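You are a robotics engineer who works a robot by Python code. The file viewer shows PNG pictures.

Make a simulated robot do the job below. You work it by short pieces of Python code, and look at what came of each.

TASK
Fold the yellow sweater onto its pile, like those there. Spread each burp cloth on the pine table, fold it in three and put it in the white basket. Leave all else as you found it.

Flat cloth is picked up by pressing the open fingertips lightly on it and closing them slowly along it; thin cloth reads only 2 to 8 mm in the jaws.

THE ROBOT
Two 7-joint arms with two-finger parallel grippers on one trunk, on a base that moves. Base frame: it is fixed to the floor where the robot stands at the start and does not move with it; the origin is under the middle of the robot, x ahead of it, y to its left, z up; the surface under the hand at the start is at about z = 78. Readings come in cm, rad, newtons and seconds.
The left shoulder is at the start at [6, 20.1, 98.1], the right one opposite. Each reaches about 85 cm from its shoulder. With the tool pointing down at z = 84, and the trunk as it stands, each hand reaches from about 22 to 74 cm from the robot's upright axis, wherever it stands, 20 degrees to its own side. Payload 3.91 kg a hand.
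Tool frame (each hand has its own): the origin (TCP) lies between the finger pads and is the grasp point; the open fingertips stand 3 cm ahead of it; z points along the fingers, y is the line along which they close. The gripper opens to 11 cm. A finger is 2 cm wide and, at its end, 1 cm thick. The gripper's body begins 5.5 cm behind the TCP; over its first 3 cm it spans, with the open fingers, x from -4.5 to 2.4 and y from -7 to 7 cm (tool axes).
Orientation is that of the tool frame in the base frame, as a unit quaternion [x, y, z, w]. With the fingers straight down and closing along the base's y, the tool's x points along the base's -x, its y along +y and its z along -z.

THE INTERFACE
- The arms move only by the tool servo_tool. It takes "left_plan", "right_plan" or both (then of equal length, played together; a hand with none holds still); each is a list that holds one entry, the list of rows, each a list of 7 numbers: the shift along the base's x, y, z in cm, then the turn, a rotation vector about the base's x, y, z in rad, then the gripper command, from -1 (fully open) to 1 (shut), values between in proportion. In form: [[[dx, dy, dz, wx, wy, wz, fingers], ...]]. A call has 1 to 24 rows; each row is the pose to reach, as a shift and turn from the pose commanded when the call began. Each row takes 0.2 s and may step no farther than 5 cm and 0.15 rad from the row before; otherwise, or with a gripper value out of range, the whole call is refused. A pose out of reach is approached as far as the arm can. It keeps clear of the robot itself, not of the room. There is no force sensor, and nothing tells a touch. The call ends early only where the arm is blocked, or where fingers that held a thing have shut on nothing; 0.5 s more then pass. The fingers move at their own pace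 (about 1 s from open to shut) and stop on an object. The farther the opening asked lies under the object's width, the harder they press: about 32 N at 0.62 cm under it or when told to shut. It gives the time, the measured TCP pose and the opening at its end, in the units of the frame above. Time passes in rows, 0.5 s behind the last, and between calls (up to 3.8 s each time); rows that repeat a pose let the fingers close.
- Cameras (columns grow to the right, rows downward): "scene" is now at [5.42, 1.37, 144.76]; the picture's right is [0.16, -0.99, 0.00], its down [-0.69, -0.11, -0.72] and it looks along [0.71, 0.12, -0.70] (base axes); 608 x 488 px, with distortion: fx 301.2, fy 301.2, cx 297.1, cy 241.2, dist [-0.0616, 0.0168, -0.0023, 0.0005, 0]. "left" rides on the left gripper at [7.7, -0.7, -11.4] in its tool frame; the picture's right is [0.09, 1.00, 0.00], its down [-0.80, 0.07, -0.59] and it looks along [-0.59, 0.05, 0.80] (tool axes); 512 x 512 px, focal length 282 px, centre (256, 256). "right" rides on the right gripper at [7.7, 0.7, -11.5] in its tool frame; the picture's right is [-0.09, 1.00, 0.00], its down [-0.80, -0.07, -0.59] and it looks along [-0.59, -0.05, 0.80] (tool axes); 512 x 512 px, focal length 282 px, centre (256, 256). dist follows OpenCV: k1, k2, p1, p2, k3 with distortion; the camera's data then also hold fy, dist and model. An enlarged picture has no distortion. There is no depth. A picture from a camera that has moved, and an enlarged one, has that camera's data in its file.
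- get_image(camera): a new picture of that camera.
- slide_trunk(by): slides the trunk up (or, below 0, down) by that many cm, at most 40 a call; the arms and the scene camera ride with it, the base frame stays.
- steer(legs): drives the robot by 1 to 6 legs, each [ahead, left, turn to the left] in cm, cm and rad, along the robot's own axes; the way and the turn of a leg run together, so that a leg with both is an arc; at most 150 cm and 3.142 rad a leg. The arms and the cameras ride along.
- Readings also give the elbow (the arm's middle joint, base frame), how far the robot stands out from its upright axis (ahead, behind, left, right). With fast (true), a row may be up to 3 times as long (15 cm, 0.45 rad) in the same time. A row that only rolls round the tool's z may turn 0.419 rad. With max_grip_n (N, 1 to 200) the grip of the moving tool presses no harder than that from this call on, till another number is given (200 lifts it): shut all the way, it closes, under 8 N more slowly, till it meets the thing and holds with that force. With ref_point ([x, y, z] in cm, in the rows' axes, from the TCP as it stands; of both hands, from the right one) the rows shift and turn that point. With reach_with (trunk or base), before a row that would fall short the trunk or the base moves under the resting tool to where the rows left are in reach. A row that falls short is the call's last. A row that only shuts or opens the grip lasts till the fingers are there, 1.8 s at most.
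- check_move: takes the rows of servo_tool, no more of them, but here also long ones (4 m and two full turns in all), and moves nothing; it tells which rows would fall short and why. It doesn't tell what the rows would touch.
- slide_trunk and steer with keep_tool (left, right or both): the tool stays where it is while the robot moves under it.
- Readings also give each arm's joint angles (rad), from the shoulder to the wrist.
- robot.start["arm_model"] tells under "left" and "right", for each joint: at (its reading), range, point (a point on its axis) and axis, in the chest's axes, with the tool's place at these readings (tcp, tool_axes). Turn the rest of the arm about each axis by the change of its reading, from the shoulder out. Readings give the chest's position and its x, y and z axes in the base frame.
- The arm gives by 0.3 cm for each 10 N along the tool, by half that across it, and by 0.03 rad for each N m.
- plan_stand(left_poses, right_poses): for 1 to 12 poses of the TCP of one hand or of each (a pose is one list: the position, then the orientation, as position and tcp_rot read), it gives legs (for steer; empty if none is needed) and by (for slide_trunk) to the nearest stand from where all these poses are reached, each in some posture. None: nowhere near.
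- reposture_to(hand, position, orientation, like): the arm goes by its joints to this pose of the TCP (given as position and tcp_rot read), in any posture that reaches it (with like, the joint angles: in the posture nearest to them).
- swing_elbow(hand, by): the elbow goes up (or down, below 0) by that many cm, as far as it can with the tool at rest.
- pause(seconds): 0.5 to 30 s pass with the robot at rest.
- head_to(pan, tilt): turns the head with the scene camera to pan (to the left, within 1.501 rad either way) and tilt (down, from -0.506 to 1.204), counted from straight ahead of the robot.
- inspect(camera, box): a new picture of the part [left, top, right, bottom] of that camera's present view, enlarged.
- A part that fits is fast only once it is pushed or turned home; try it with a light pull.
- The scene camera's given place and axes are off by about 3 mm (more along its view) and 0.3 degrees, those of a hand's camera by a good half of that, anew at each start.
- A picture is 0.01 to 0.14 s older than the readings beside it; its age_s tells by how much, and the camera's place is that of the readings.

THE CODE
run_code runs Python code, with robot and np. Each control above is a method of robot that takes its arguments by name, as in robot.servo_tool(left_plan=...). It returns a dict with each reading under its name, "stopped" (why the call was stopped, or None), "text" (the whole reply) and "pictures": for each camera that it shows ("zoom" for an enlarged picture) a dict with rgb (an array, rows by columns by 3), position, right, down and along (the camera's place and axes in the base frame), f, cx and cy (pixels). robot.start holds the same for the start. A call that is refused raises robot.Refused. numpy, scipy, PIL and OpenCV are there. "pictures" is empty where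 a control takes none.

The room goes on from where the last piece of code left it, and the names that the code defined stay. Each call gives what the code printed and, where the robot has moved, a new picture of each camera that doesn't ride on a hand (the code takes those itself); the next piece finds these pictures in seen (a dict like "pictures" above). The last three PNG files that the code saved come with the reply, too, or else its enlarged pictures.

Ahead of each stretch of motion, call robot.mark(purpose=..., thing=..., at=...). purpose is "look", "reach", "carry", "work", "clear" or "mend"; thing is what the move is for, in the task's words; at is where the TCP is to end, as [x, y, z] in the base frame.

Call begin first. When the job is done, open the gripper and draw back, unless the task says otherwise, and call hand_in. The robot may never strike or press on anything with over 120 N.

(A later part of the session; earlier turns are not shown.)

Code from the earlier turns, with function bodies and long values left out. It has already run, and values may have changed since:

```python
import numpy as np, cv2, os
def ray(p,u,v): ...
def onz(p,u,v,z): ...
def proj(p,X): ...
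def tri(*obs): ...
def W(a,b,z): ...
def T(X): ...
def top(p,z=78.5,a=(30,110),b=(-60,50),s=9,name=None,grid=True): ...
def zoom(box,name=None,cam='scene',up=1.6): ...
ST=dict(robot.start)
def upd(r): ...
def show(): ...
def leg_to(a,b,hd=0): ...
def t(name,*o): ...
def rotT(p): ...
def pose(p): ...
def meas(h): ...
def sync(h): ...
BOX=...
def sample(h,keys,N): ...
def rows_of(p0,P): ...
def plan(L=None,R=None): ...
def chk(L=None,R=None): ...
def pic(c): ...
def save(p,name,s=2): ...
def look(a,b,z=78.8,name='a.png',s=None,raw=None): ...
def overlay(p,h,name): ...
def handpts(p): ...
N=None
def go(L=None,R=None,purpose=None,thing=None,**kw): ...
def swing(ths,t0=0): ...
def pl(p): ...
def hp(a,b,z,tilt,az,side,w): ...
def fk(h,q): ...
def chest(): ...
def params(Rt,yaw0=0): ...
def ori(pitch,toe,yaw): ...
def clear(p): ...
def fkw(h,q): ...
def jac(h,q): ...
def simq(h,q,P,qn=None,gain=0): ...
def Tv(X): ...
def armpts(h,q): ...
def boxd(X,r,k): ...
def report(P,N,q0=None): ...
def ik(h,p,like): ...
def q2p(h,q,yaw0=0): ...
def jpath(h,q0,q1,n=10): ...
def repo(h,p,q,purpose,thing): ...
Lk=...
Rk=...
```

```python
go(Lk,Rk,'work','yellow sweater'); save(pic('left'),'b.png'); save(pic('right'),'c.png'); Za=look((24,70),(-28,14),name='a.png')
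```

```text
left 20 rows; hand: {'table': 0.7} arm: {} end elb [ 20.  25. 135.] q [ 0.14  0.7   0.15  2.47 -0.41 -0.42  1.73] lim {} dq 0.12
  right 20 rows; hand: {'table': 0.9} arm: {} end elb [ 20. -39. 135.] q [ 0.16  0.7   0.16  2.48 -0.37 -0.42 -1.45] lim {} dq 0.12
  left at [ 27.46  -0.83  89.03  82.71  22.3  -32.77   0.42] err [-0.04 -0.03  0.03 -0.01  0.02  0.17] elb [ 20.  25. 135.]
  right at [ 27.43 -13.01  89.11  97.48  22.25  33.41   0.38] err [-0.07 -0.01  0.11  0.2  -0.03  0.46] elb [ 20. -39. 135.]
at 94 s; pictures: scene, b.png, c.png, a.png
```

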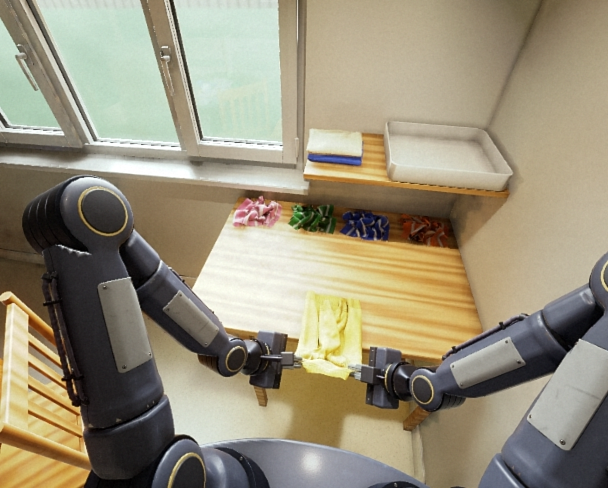

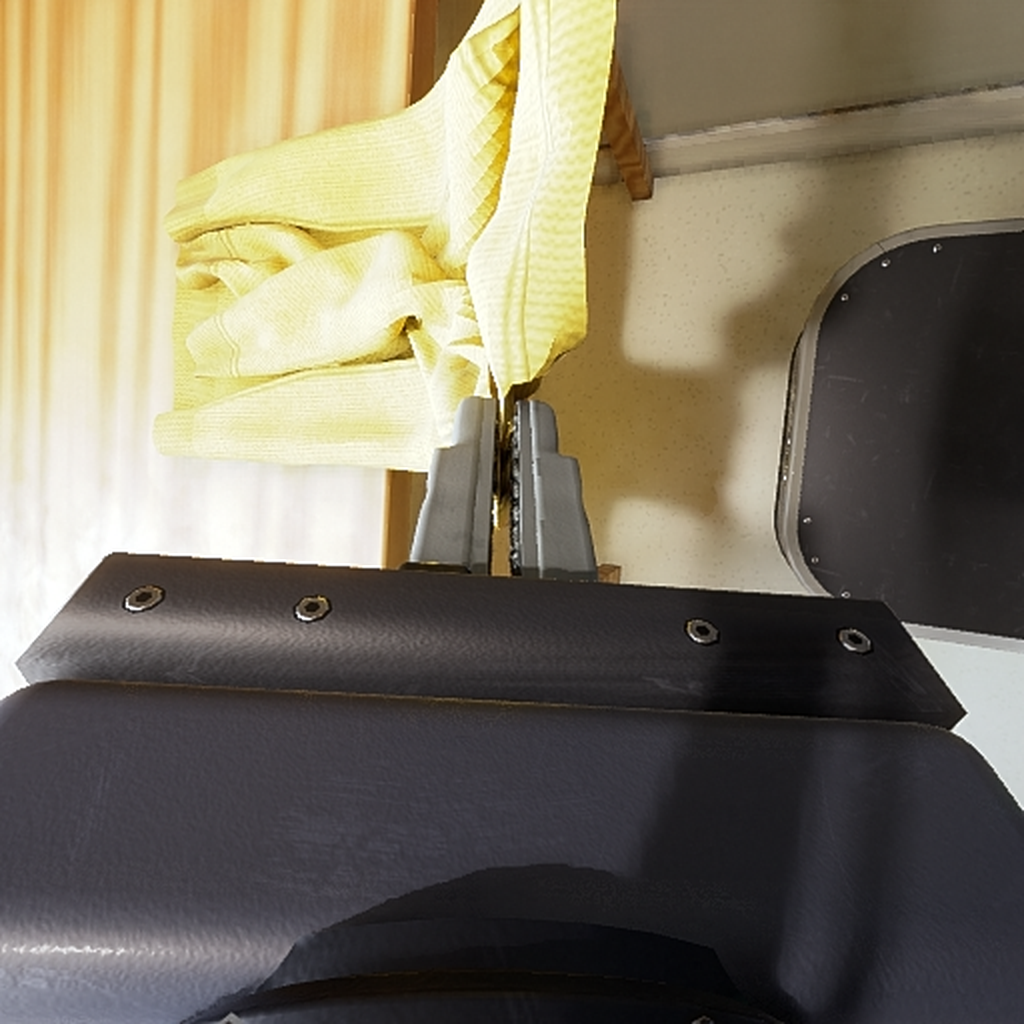

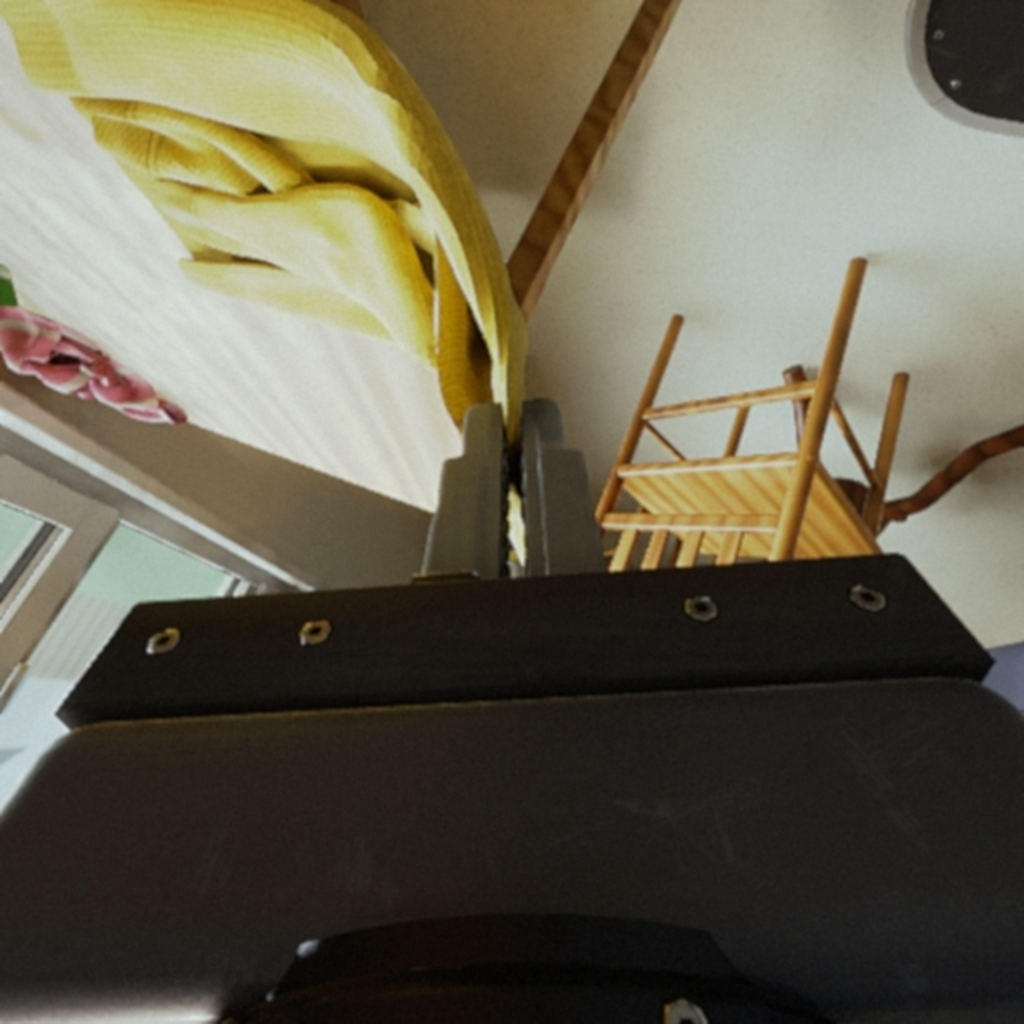

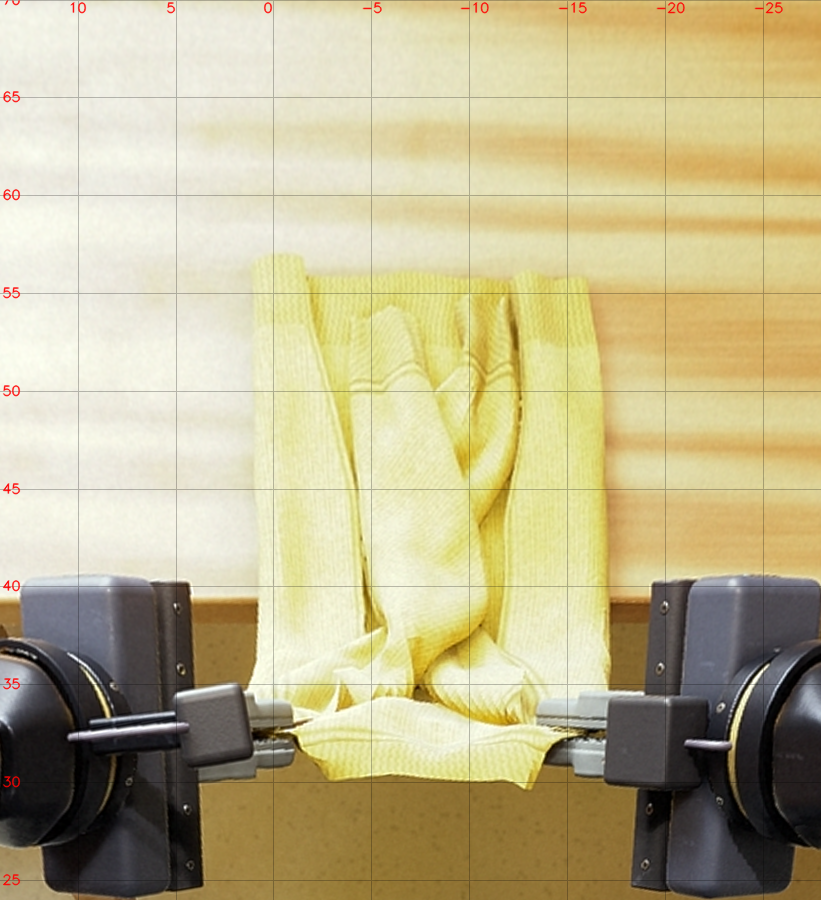

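```python
pth=[(3,24.2,89.5,22),(7,29,94,12),(11,37.5,94.5,0),(15,44.5,89,-12),(19,49,81.8,-22)]
Lk=[(t_,[a,-1.7,z,*ori(p,-32,90)]) for t_,a,z,p in pth]; Rk=[(t_,[a,-14.1,z,*ori(p,32,90)]) for t_,a,z,p in pth]
chk(Lk,Rk); go(Lk,Rk,'work','yellow sweater'); save(pic('left'),'b.png'); save(pic('right'),'c.png'); Za=look((28,62),(-26,10),79.5,name='a.png')
```

```text
left 19 rows; hand: {'table': 2.9} arm: {} end elb [ 31.  21. 115.] q [ 0.2   1.42  0.46  0.83 -0.25  1.28  1.81] lim {4: 0.1} dq 0.18
  right 19 rows; hand: {'table': 2.9} arm: {'wallR': -0.1} end elb [ 31. -37. 114.] q [ 0.28  1.41  0.55  0.85 -0.35  1.31 -1.32] lim {4: 0.09} dq 0.19
every row is in reach
  left 19 rows; hand: {'table': 2.9} arm: {} end elb [ 31.  21. 115.] q [ 0.2   1.42  0.46  0.83 -0.25  1.28  1.81] lim {4: 0.1} dq 0.18
  right 19 rows; hand: {'table': 2.9} arm: {'wallR': -0.1} end elb [ 31. -37. 114.] q [ 0.28  1.41  0.55  0.85 -0.35  1.31 -1.32] lim {4: 0.09} dq 0.19
Traceback (most recent call last):
  File "code48", line 3, in <module>
    chk(Lk,Rk); go(Lk,Rk,'work','yellow sweater'); save(pic('left'),'b.png'); save(pic('right'),'c.png'); Za=look((28,62),(-26,10),79.5,name='a.png')
                ~~^^^^^^^^^^^^^^^^^^^^^^^^^^^^^^^
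  File "code26", line 15, in go
    if report(P,N): raise RuntimeError('too near, nothing moved')
                    ^^^^^^^^^^^^^^^^^^^^^^^^^^^^^^^^^^^^^^^^^^^^^
RuntimeError: too near, nothing moved
at 94 s; pictures: scene
```

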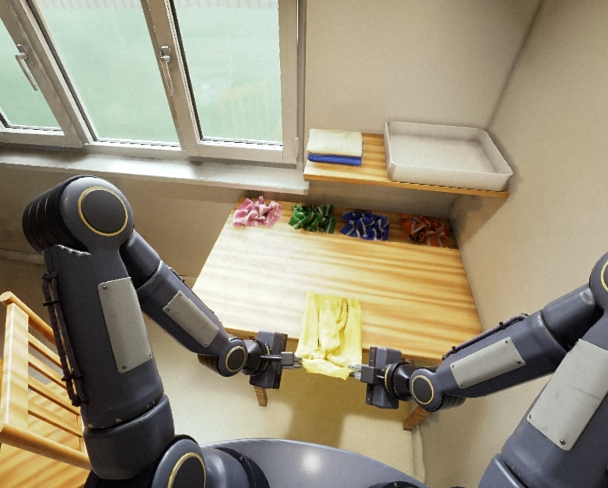

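```python
Rk=[(t_,[a,-14.1,z,*ori(p,to,90)]) for (t_,a,z,p),to in zip(pth,(26,20,20,22,26))]
P,n_=plan(Lk,Rk)
if not report(P,n_):
    go(Lk,Rk,'work','yellow sweater'); save(pic('left'),'b.png'); save(pic('right'),'c.png'); Za=look((28,62),(-26,10),79.5,name='a.png')
```

```text
left 19 rows; hand: {'table': 2.9} arm: {} end elb [ 31.  21. 115.] q [ 0.2   1.42  0.46  0.83 -0.25  1.28  1.81] lim {4: 0.1} dq 0.18
  right 19 rows; hand: {'table': 3.0} arm: {} end elb [ 31. -30. 118.] q [ 0.02  1.36 -0.01  0.82  0.13  1.31 -1.49] lim {4: 0.08} dq 0.18
  left 19 rows; hand: {'table': 2.9} arm: {} end elb [ 31.  21. 115.] q [ 0.2   1.42  0.46  0.83 -0.25  1.28  1.81] lim {4: 0.1} dq 0.18
  right 19 rows; hand: {'table': 3.0} arm: {} end elb [ 31. -30. 118.] q [ 0.02  1.36 -0.01  0.82  0.13  1.31 -1.49] lim {4: 0.08} dq 0.18
  left at [ 48.96  -1.73  81.8   96.36 -19.66 -32.55   0.42] err [-0.04 -0.03 -0.   -0.02 -0.04  0.18] elb [ 31.  21. 116.]
  right at [ 49.01 -14.08  81.8   84.6  -20.53  27.11   0.38] err [ 0.01  0.02  0.   -0.26 -0.09  0.5 ] elb [ 31. -31. 119.]
at 100 s; pictures: scene, b.png, c.png, a.png
```

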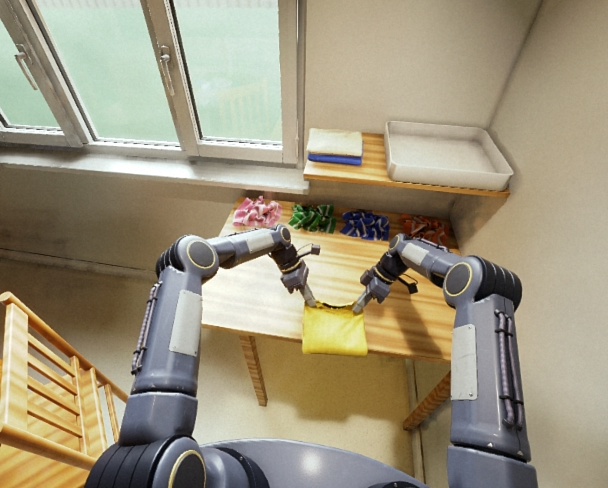

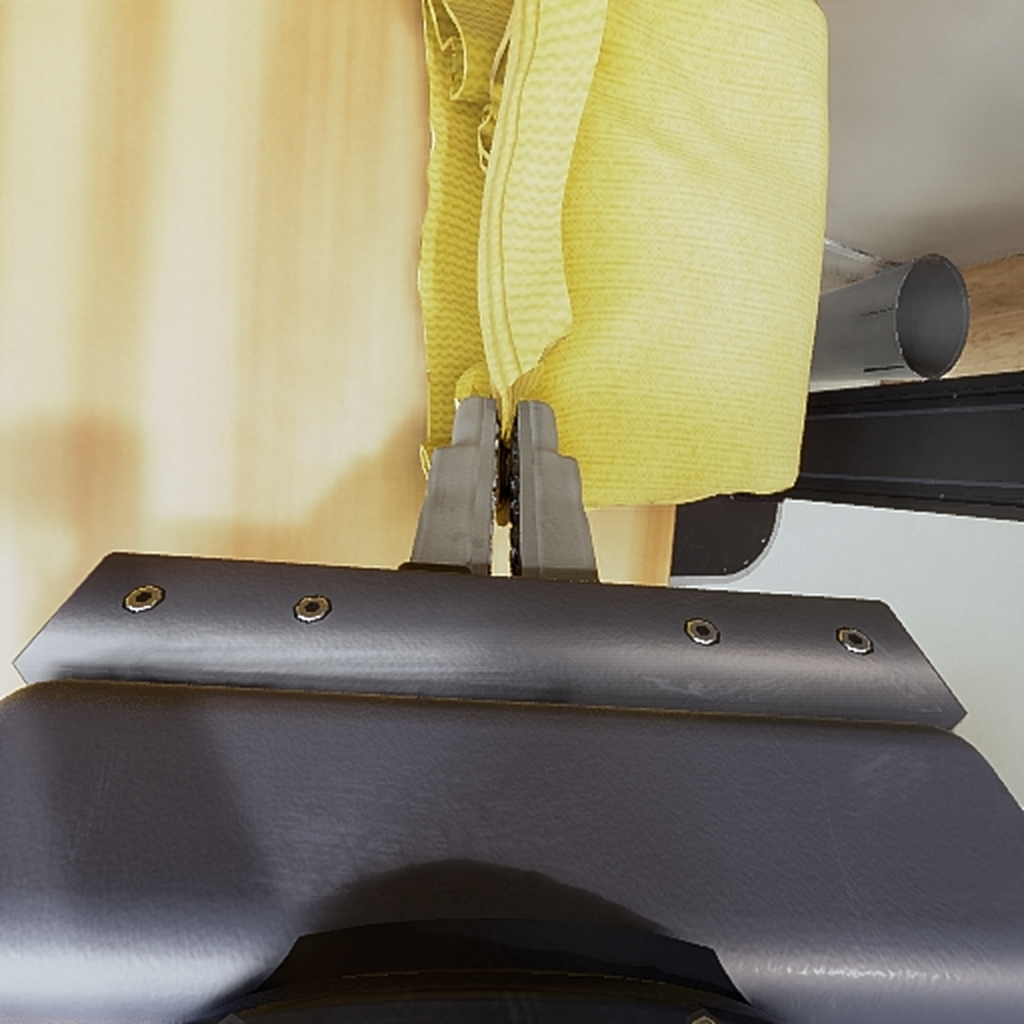

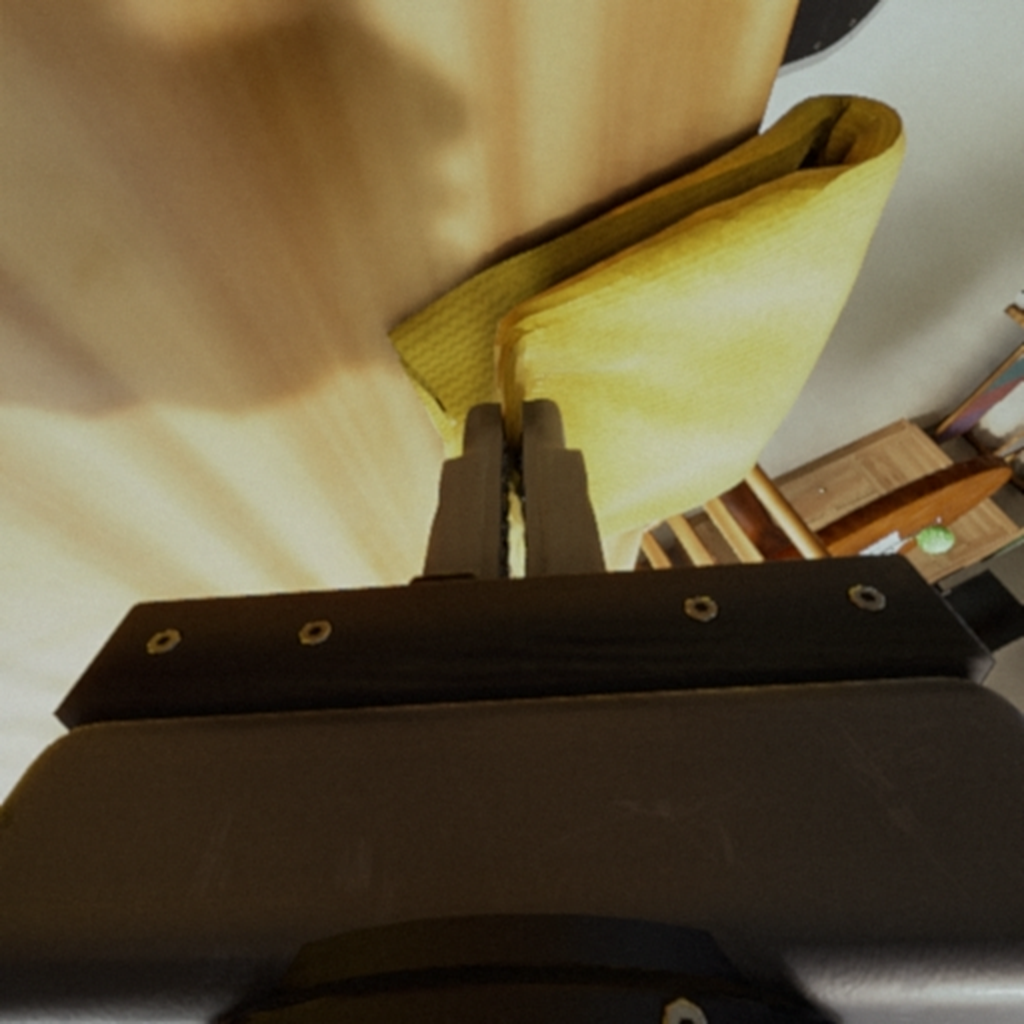

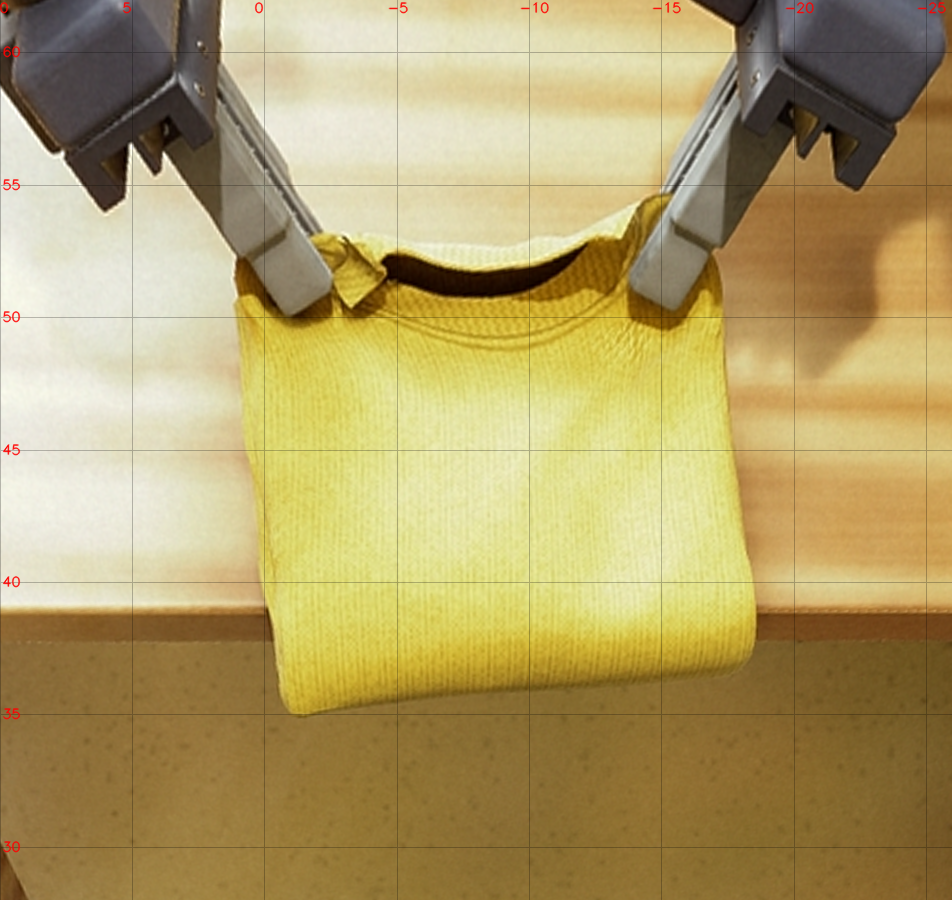

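```python
Lc=pic('left');Rc_=pic('right')
print([T(onz(Lc,u/2,v/2,78.6)) for u,v in[(424,30),(420,260),(425,470)]],T(onz(Rc_,389/2,335/2,78.8)))
print('nose',[T(onz(Lc,u/2,v/2,79.5)) for u,v in[(826,40),(822,260),(798,480)]])
```

```text
[array([ 51.7 , -13.65,  78.6 ]), array([51.37, -6.94, 78.6 ]), array([50.76, -0.37, 78.6 ])] [ 51.15 -16.12  78.8 ]
nose [array([ 35.72, -18.68,  79.5 ]), array([ 34.47, -10.38,  79.5 ]), array([34.36, -1.1 , 79.5 ])]
at 100 s; pictures: none, as the robot has not moved
```

```python
Lk=[(2,[49,-1.5,80.3,*ori(-22,-32,90),0]),(4,[49.2,N,80.3,N,N,N,2.4]),(7,[52.6,-1.3,80.5,N,N,N,2.4]),(10,[52,3,86,*ori(-10,-32,90),4])]
Rk=[(2,[48.1,-14.3,80.3,*ori(-22,26,90),0]),(4,[48.3,N,80.3,N,N,N,2.4]),(7,[52.6,-14.5,80.5,N,N,N,2.4]),(10,[52,-18,86,*ori(-10,24,90),4])]
go(Lk,Rk,'clear','yellow sweater'); Za=look((28,62),(-26,10),79.5,name='a.png',raw='b.png')
Lk=[(6,[41,3,87,*ori(30,-33,90),6]),(12,[32.5,1,81.5,*ori(62,-36,90),7]),(15,[33.5,-2.3,79,*ori(68,-36,90),7]),(19,[38,-5.6,78.8,*ori(70,-35,90),7])]
Rk=[(6,[41,-19,87,*ori(30,26,90),6]),(12,[33.3,-17.5,82,*ori(58,30,90),7]),(15,[34.3,-15,79,*ori(64,30,90),7]),(19,[38.3,-12.8,78.8,*ori(68,30,90),7])]
chk(Lk,Rk);
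```

```text
left 10 rows; hand: {'table': 1.0} arm: {} end elb [ 29.  25. 120.] q [ 0.26  1.24  0.44  0.97 -0.23  1.15  1.68] lim {} dq 0.21
  right 10 rows; hand: {'table': 1.1} arm: {} end elb [ 30. -33. 124.] q [ 0.04  1.18  0.    0.98  0.07  1.15 -1.58] lim {} dq 0.22
  left at [ 51.99   2.96  85.96  92.94  -8.71 -31.97   4.03] err [-0.01 -0.04 -0.04  0.06  0.22  0.18] elb [ 29.  25. 120.]
  right at [ 52.   -18.03  86.06  88.16  -9.73  24.17   3.95] err [-0.   -0.03  0.06  0.29 -0.33  0.06] elb [ 30. -33. 124.]
  left 19 rows; hand: {'table': 2.1} arm: {} end elb [ 27.  30. 106.] q [ 0.54  1.57  0.27  2.01 -0.75 -1.15  0.9 ] lim {} dq 0.23
  right 19 rows; hand: {'table': 1.9} arm: {'wallR': -7.6} end elb [ 23. -49. 105.] q [ 0.77  1.54  0.37  2.07 -0.75 -1.05 -2.38] lim {} dq 0.24
  hands apart 5.5 arms 5.5
every row is in reach
at 108 s; pictures: scene, b.png, a.png
```

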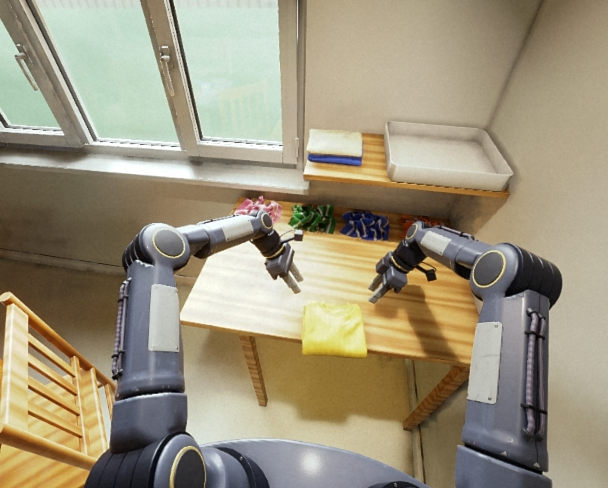

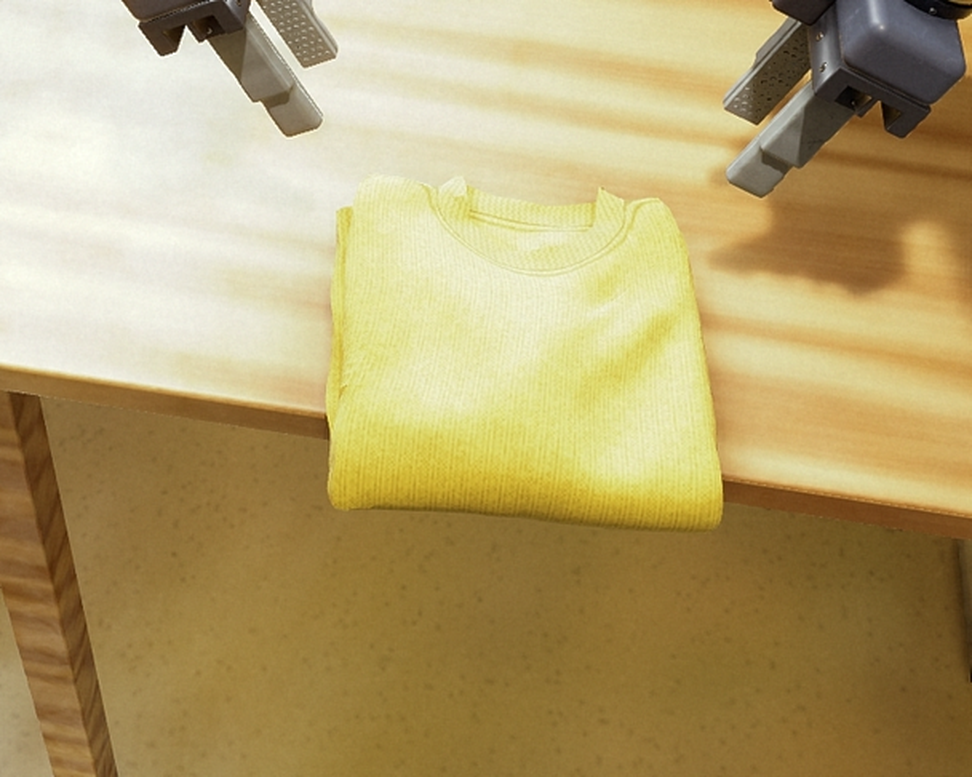

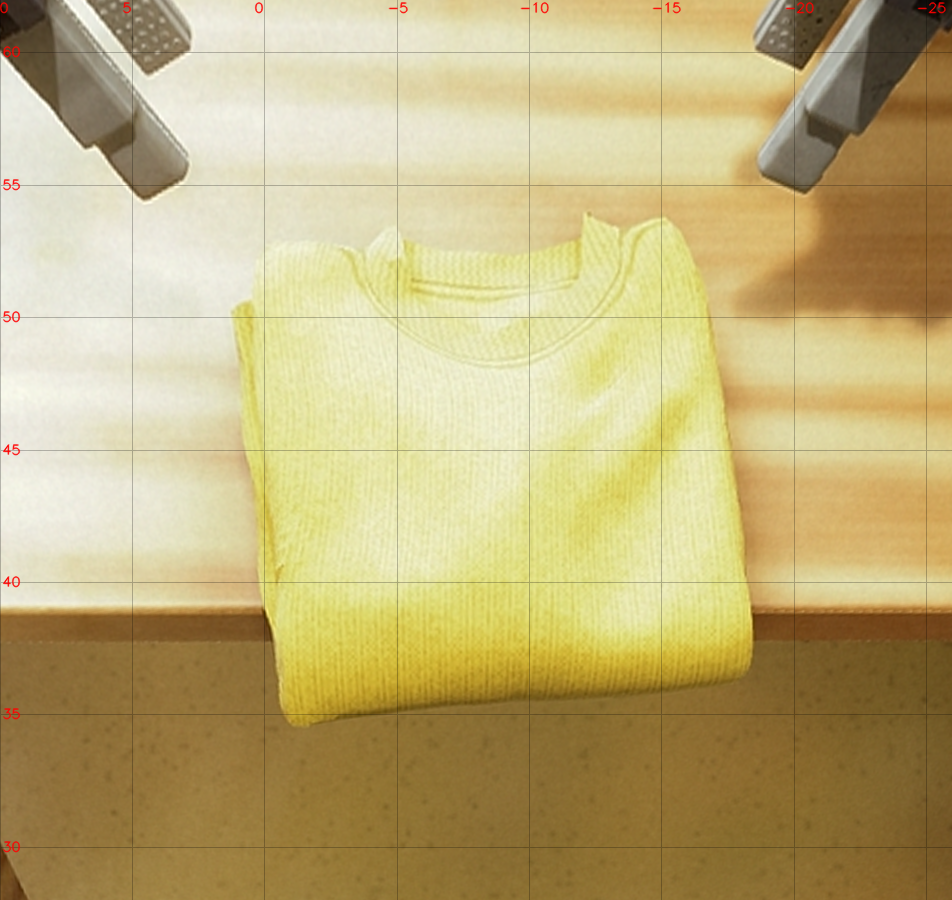

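```python
def elb(h,keys,q0=None):
    P,n_=plan(*((keys,None) if h=='left' else (None,keys))); Q=simq(h,q0 if q0 is not None else ST[h+'_joint angles'],P[h]); E=np.array([armpts(h,q)[0][2] for q in Q])
    return E[:,1].min().round(1),E[:,1].max().round(1),E[-1].round(0),Q[-1],n_
for t1,t2 in((18,22),(12,18),(10,24),(5,15)):
    Rk=[(6,[41,-17,87,*ori(30,t1,90),6]),(12,[33.5,-16,82,*ori(56,t2,90),7]),(15,[34.3,-14.6,79,*ori(64,28,90),7]),(19,[38.3,-12.8,78.8,*ori(68,30,90),7])]
    print(t1,t2,elb('right',Rk))
```

```text
18 22 (np.float64(-34.9), np.float64(-33.1), array([ 32., -33., 114.]), array([ 0.16,  1.46, -0.12,  2.07, -0.57, -1.47, -1.83]), 19)
12 18 (np.float64(-33.3), np.float64(-22.0), array([ 32., -22., 115.]), array([-0.17,  1.54, -0.37,  2.07, -0.39, -1.63, -1.51]), 19)
10 24 (np.float64(-33.1), np.float64(-23.6), array([ 32., -24., 115.]), array([-0.12,  1.53, -0.34,  2.07, -0.42, -1.61, -1.56]), 19)
5 15 (np.float64(-32.8), np.float64(-11.1), array([ 28., -11., 113.]), array([-0.46,  1.7 , -0.59,  2.07, -0.17, -1.74, -1.16]), 20)
at 108 s; pictures: none, as the robot has not moved
```

```python
Lk=[(6,[41,2,87,*ori(30,-30,90),6]),(12,[32.5,0,81.5,*ori(60,-34,90),7.6]),(15,[33.5,-2.6,79,*ori(68,-35,90),7.6]),(19,[38,-5.6,78.7,*ori(70,-35,90),7.6])]
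Rk=[(6,[41,-17,87,*ori(30,19,90),6]),(12,[33.5,-16,82,*ori(56,24,90),7.6]),(15,[34.3,-14.6,79,*ori(64,28,90),7.6]),(19,[38.5,-13,78.7,*ori(68,30,90),7.6])]
chk(Lk,Rk); go(Lk,Rk,'reach','yellow sweater'); save(pic('left'),'b.png'); save(pic('right'),'c.png'); zoom([280,300,390,385],'a.png');
```

```text
left 19 rows; hand: {'table': 2.2} arm: {} end elb [ 30.  24. 110.] q [ 0.32  1.53  0.1   2.01 -0.69 -1.31  1.09] lim {} dq 0.24
  right 19 rows; hand: {'table': 1.9} arm: {} end elb [ 31. -36. 113.] q [ 0.24  1.45 -0.06  2.06 -0.61 -1.41 -1.9 ] lim {} dq 0.26
  hands apart 5.7 arms 5.7
every row is in reach
  left 19 rows; hand: {'table': 2.2} arm: {} end elb [ 30.  24. 110.] q [ 0.32  1.53  0.1   2.01 -0.69 -1.31  1.09] lim {} dq 0.24
  right 19 rows; hand: {'table': 1.9} arm: {} end elb [ 31. -36. 113.] q [ 0.24  1.45 -0.06  2.06 -0.61 -1.41 -1.9 ] lim {} dq 0.26
  hands apart 5.7 arms 5.7
  left at [ 37.98  -5.71  78.7   65.39  59.27 -43.82   7.63] err [-0.02 -0.11 -0.    0.29  0.15  0.24] elb [ 30.  24. 110.]
  right at [ 38.53 -12.98  78.76 110.9   60.08  37.98   7.66] err [ 0.03  0.02  0.06  0.41 -0.25  0.42] elb [ 31. -37. 113.]
at 112 s; pictures: scene, b.png, c.png, a.png
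```

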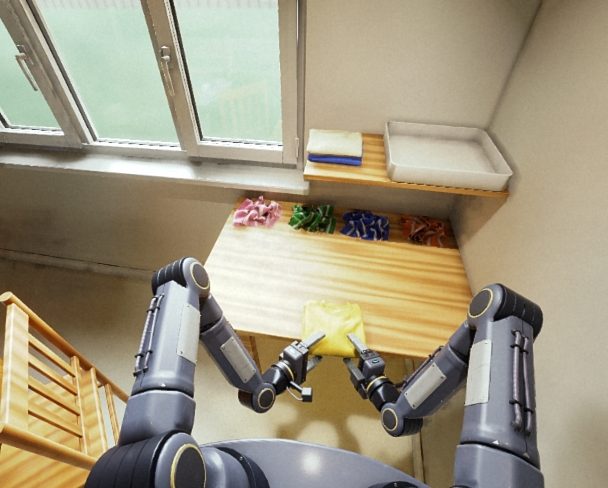

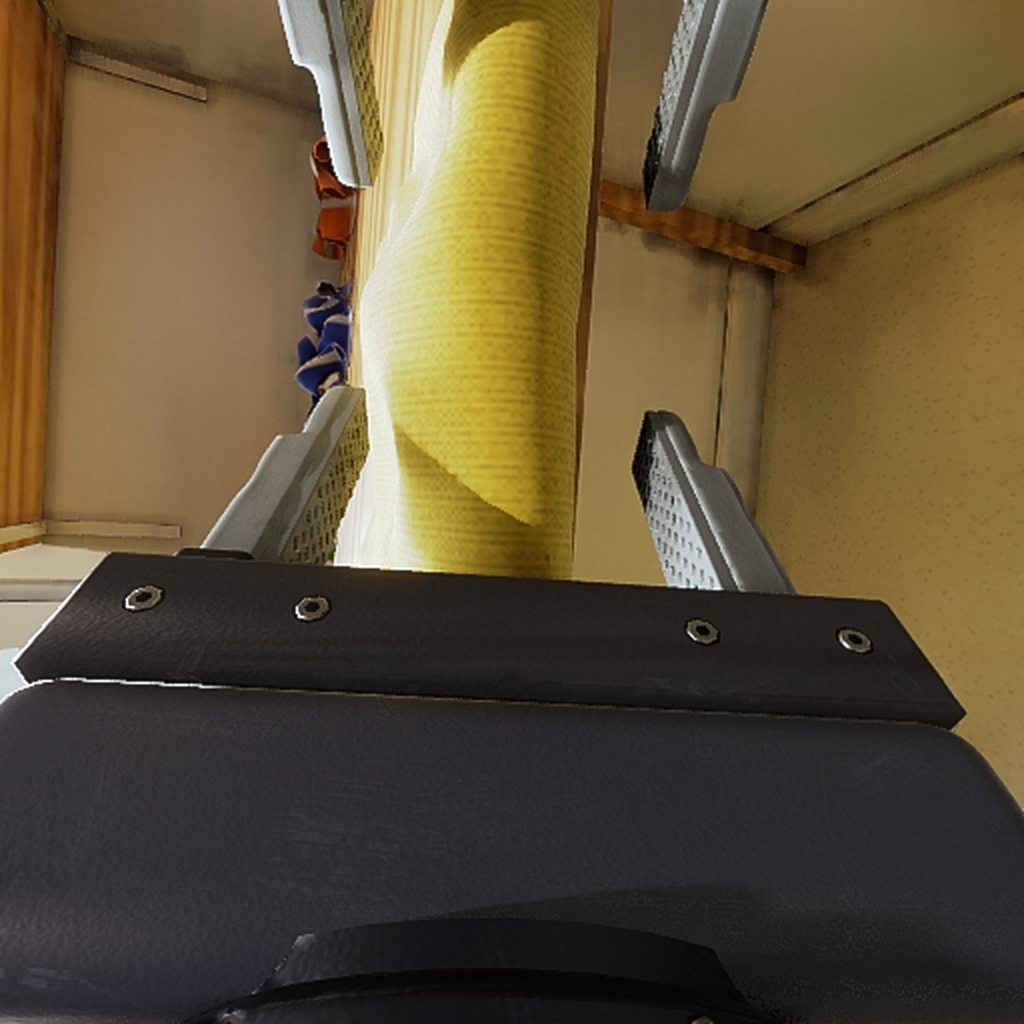

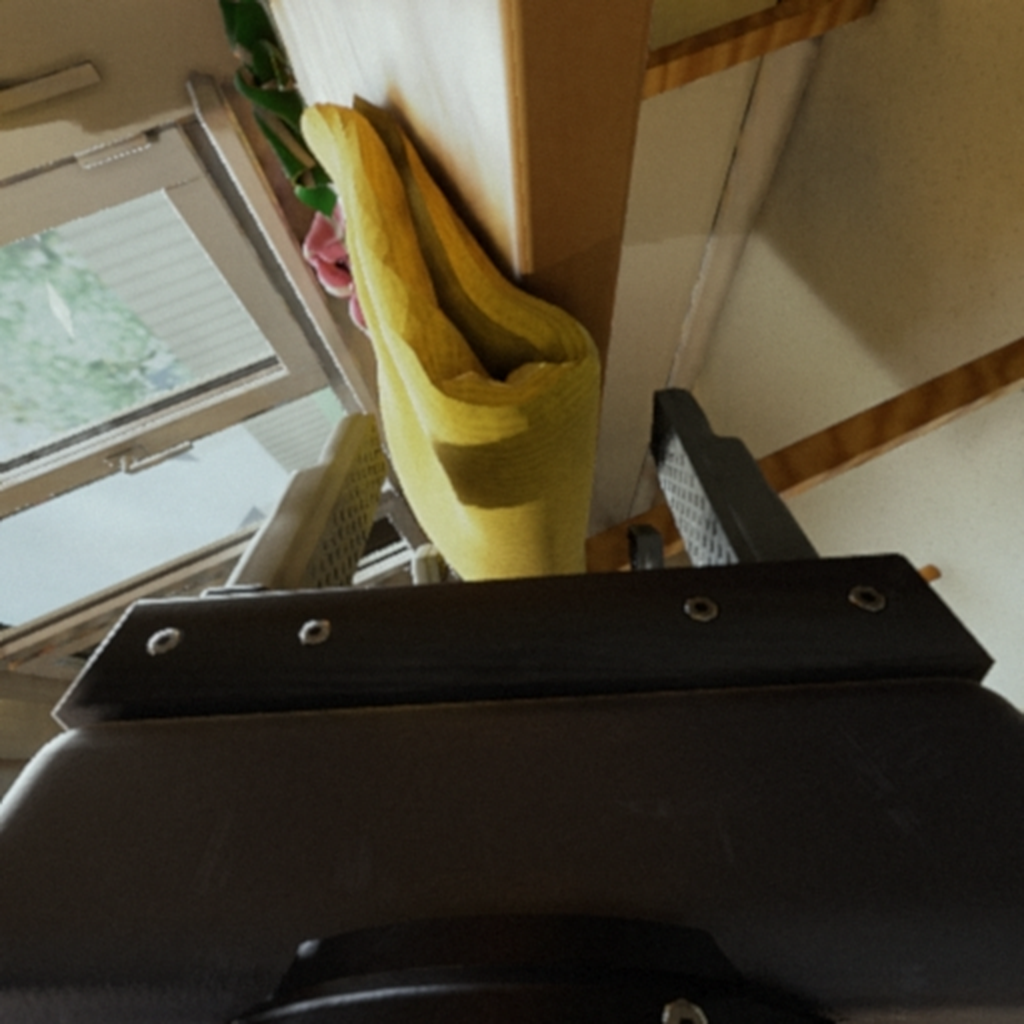

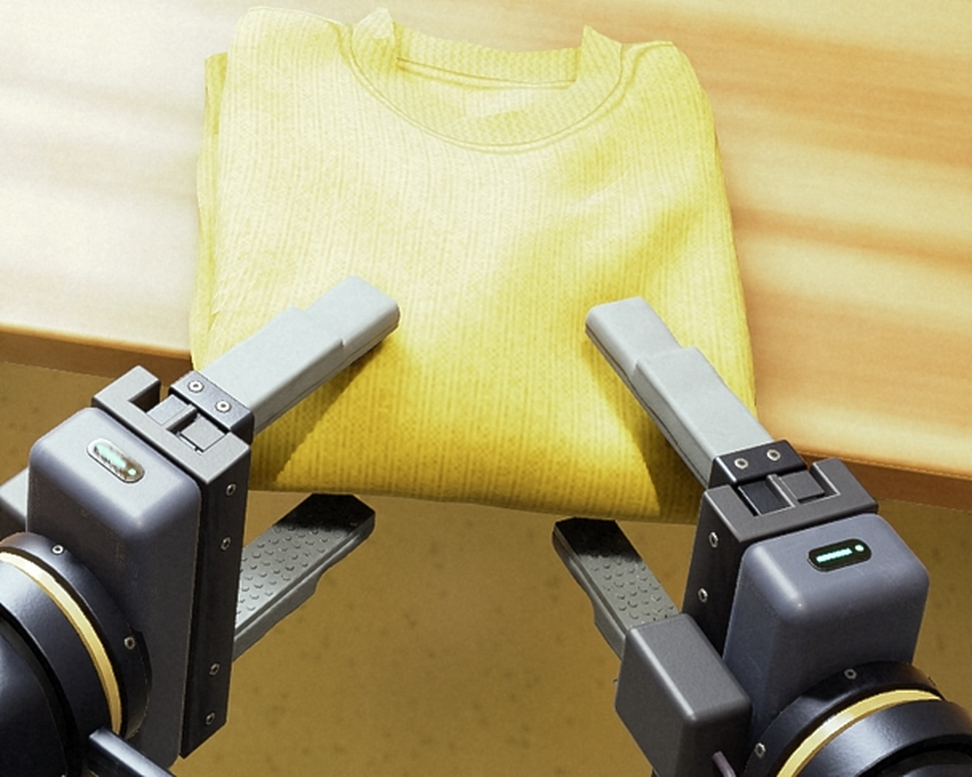

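```python
Lk=[(2,[39.2,-5.8,78.8,N,N,N,7.4]),(7,[38.9,-5.8,80.2,N,N,N,3]),(11,[39.1,N,79.8,N,N,N,0]),(13,[N,N,N,N,N,N,0]),(18,[42,-4.8,88,*ori(72,-37,90)]),(24,[46,-3,98,*ori(72,-39,90)])]
Rk=[(2,[39.5,-12.9,78.8,N,N,N,7.4]),(7,[39.3,-12.9,80.2,N,N,N,3]),(11,[39.7,N,79.8,N,N,N,0]),(13,[N,N,N,N,N,N,0]),(18,[42.3,-11.9,88,*ori(70,27,90)]),(24,[46,-10.15,98,*ori(70,25,90)])]
chk(Lk,Rk); go(Lk,Rk,'carry','yellow sweater'); save(pic('left'),'b.png'); save(pic('right'),'c.png'); zoom([270,240,400,345],'a.png');
```

```text
left 24 rows; hand: {'table': 0.5} arm: {} end elb [ 23.  28. 130.] q [ 0.29  0.88  0.27  2.13 -0.69 -0.86  1.41] lim {} dq 0.07
  right 24 rows; hand: {'table': 0.3} arm: {} end elb [ 24. -35. 132.] q [ 0.03  0.87  0.2   2.21 -0.16 -1.02 -1.92] lim {} dq 0.06
  hands apart 5.4 arms 5.4
every row is in reach
  left 24 rows; hand: {'table': 0.5} arm: {} end elb [ 23.  28. 130.] q [ 0.29  0.88  0.27  2.13 -0.69 -0.86  1.41] lim {} dq 0.07
  right 24 rows; hand: {'table': 0.3} arm: {} end elb [ 24. -35. 132.] q [ 0.03  0.87  0.2   2.21 -0.16 -1.02 -1.92] lim {} dq 0.06
  hands apart 5.4 arms 5.4
  left at [ 45.94  -3.13  97.98  61.24  57.86 -49.25   0.98] err [-0.06 -0.13 -0.02  0.1  -0.09  0.08] elb [ 23.  28. 130.]
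  right at [ 45.99 -10.1   98.05 107.93  64.28  32.16   0.77] err [-0.01  0.05  0.05  0.28 -0.16  0.19] elb [ 24. -35. 133.]
at 121 s; pictures: scene, b.png, c.png, a.png
```

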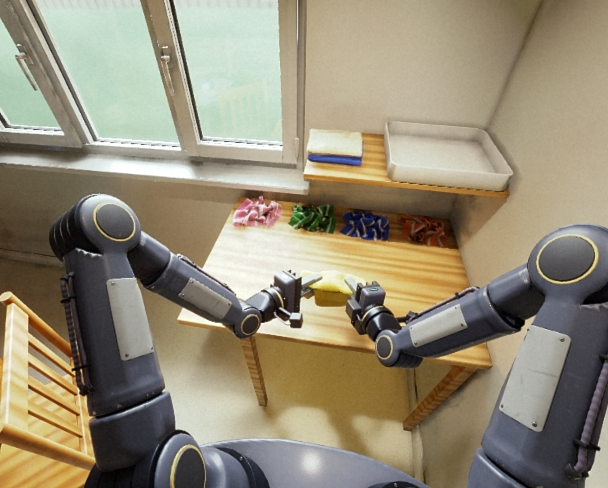

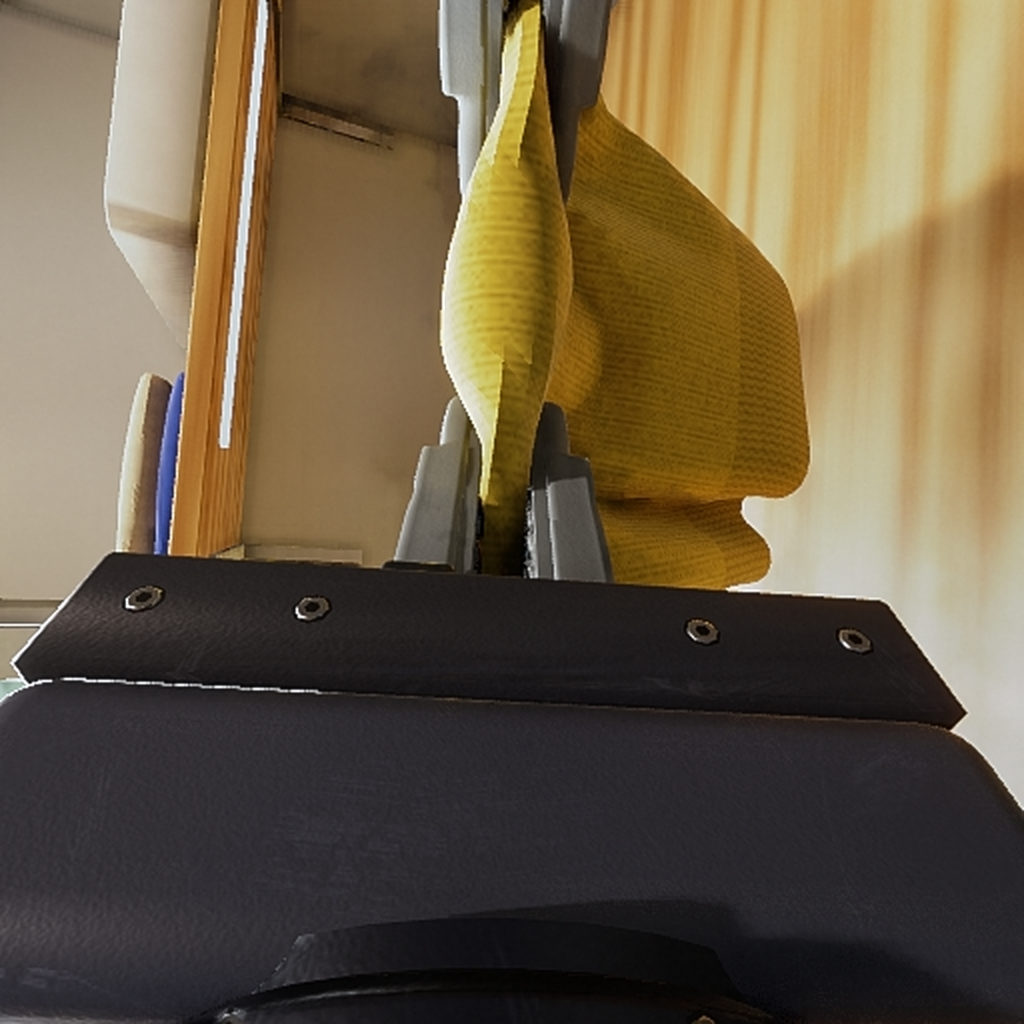

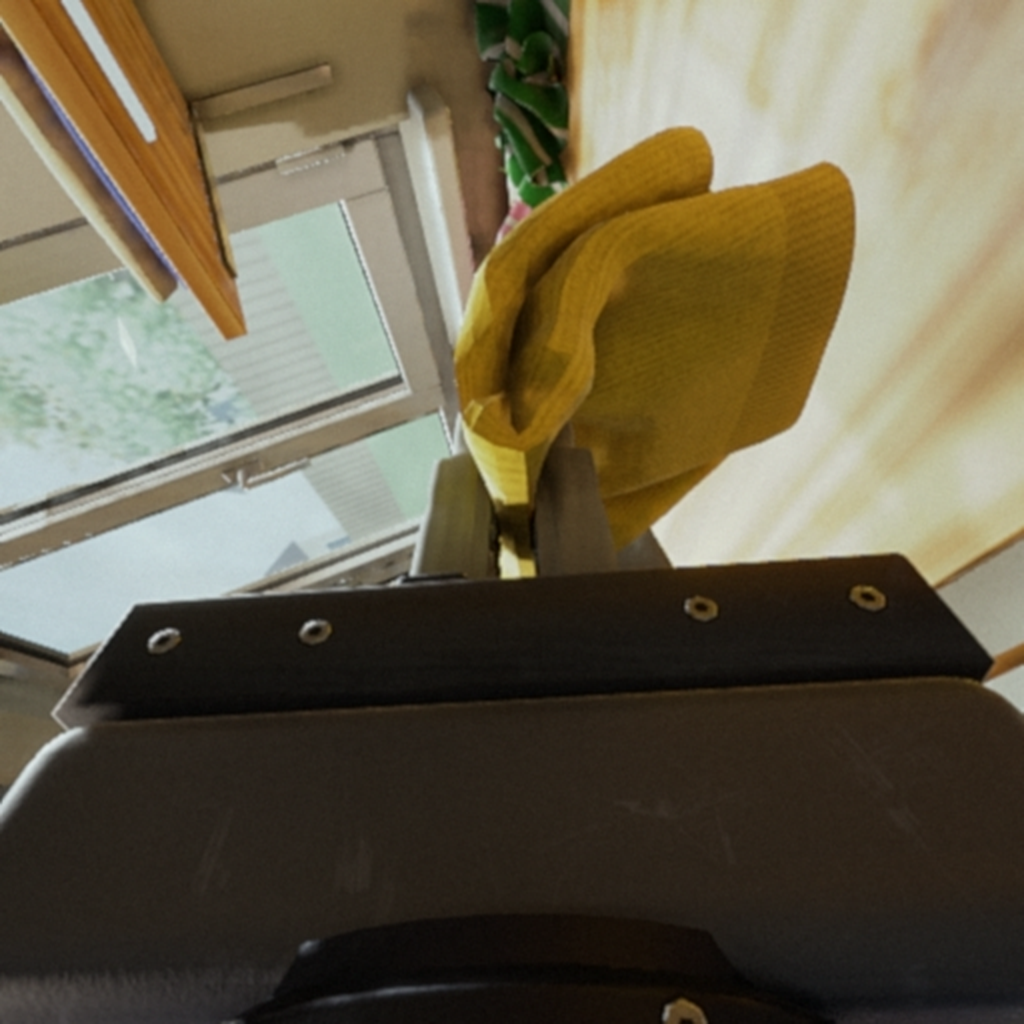

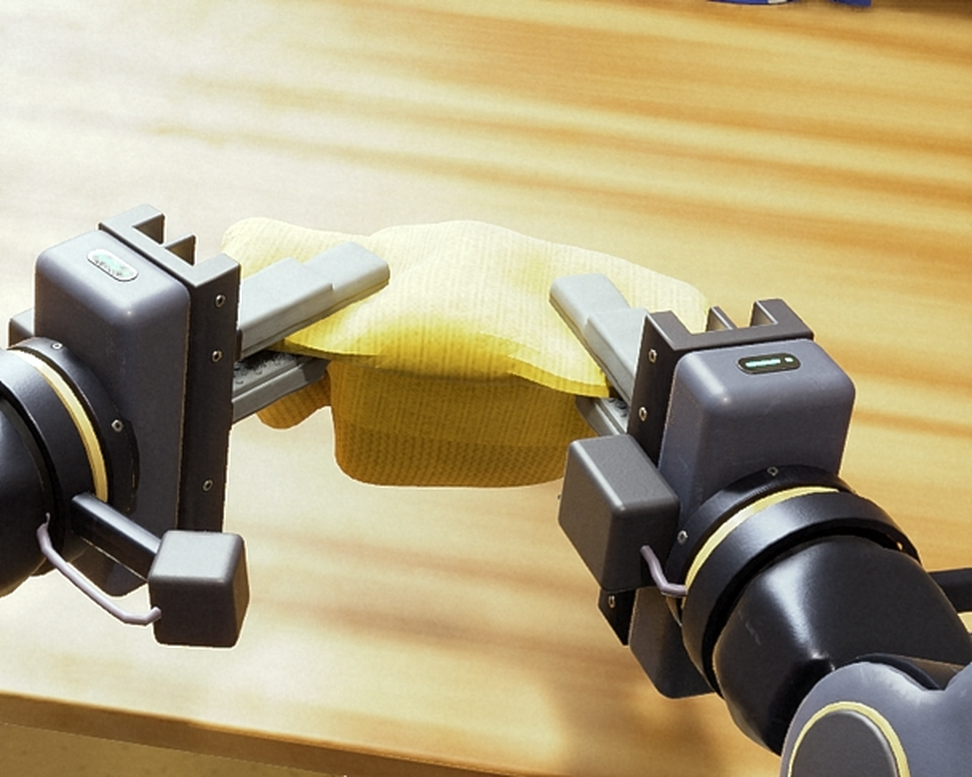

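```python
Lc=pic('left');Rc_=pic('right');Sc=zoom([270,240,400,345])
t('hem pleat corner',(Lc,797/2,488/2),(Rc_,800/2,422/2),(Sc,345/1.6,475/1.6))
t('hem right corner',(Lc,598/2,100/2),(Rc_,832/2,165/2))
BOX['shelf']=([74.2,-54,108.8],[106,5.4,111.5])
Lk=[(10,[52,0.6,131,*ori(80,-39,90)])];Rk=[(10,[52,-6.55,131,*ori(78,25,90)])]
chk(Lk,Rk);
```

```text
hem pleat corner [46.79 -2.77 85.61] [0.48, 0.72, 0.29]
hem right corner [ 46.12 -15.7   93.3 ] [2.5, 2.5]
  left 10 rows; hand: {} arm: {} end elb [  7.  29. 141.] q [ 0.52  0.29  0.83  1.74 -1.81 -0.24  2.89] lim {7: 0.11} dq 0.29
  right 10 rows; hand: {} arm: {} end elb [  6. -33. 144.] q [-0.57  0.29 -0.08  1.76  0.71 -0.18 -2.45] lim {} dq 0.14
  hands apart 5.5 arms 5.5
every row is in reach
at 121 s; pictures: scene, 198_zoom.png
```

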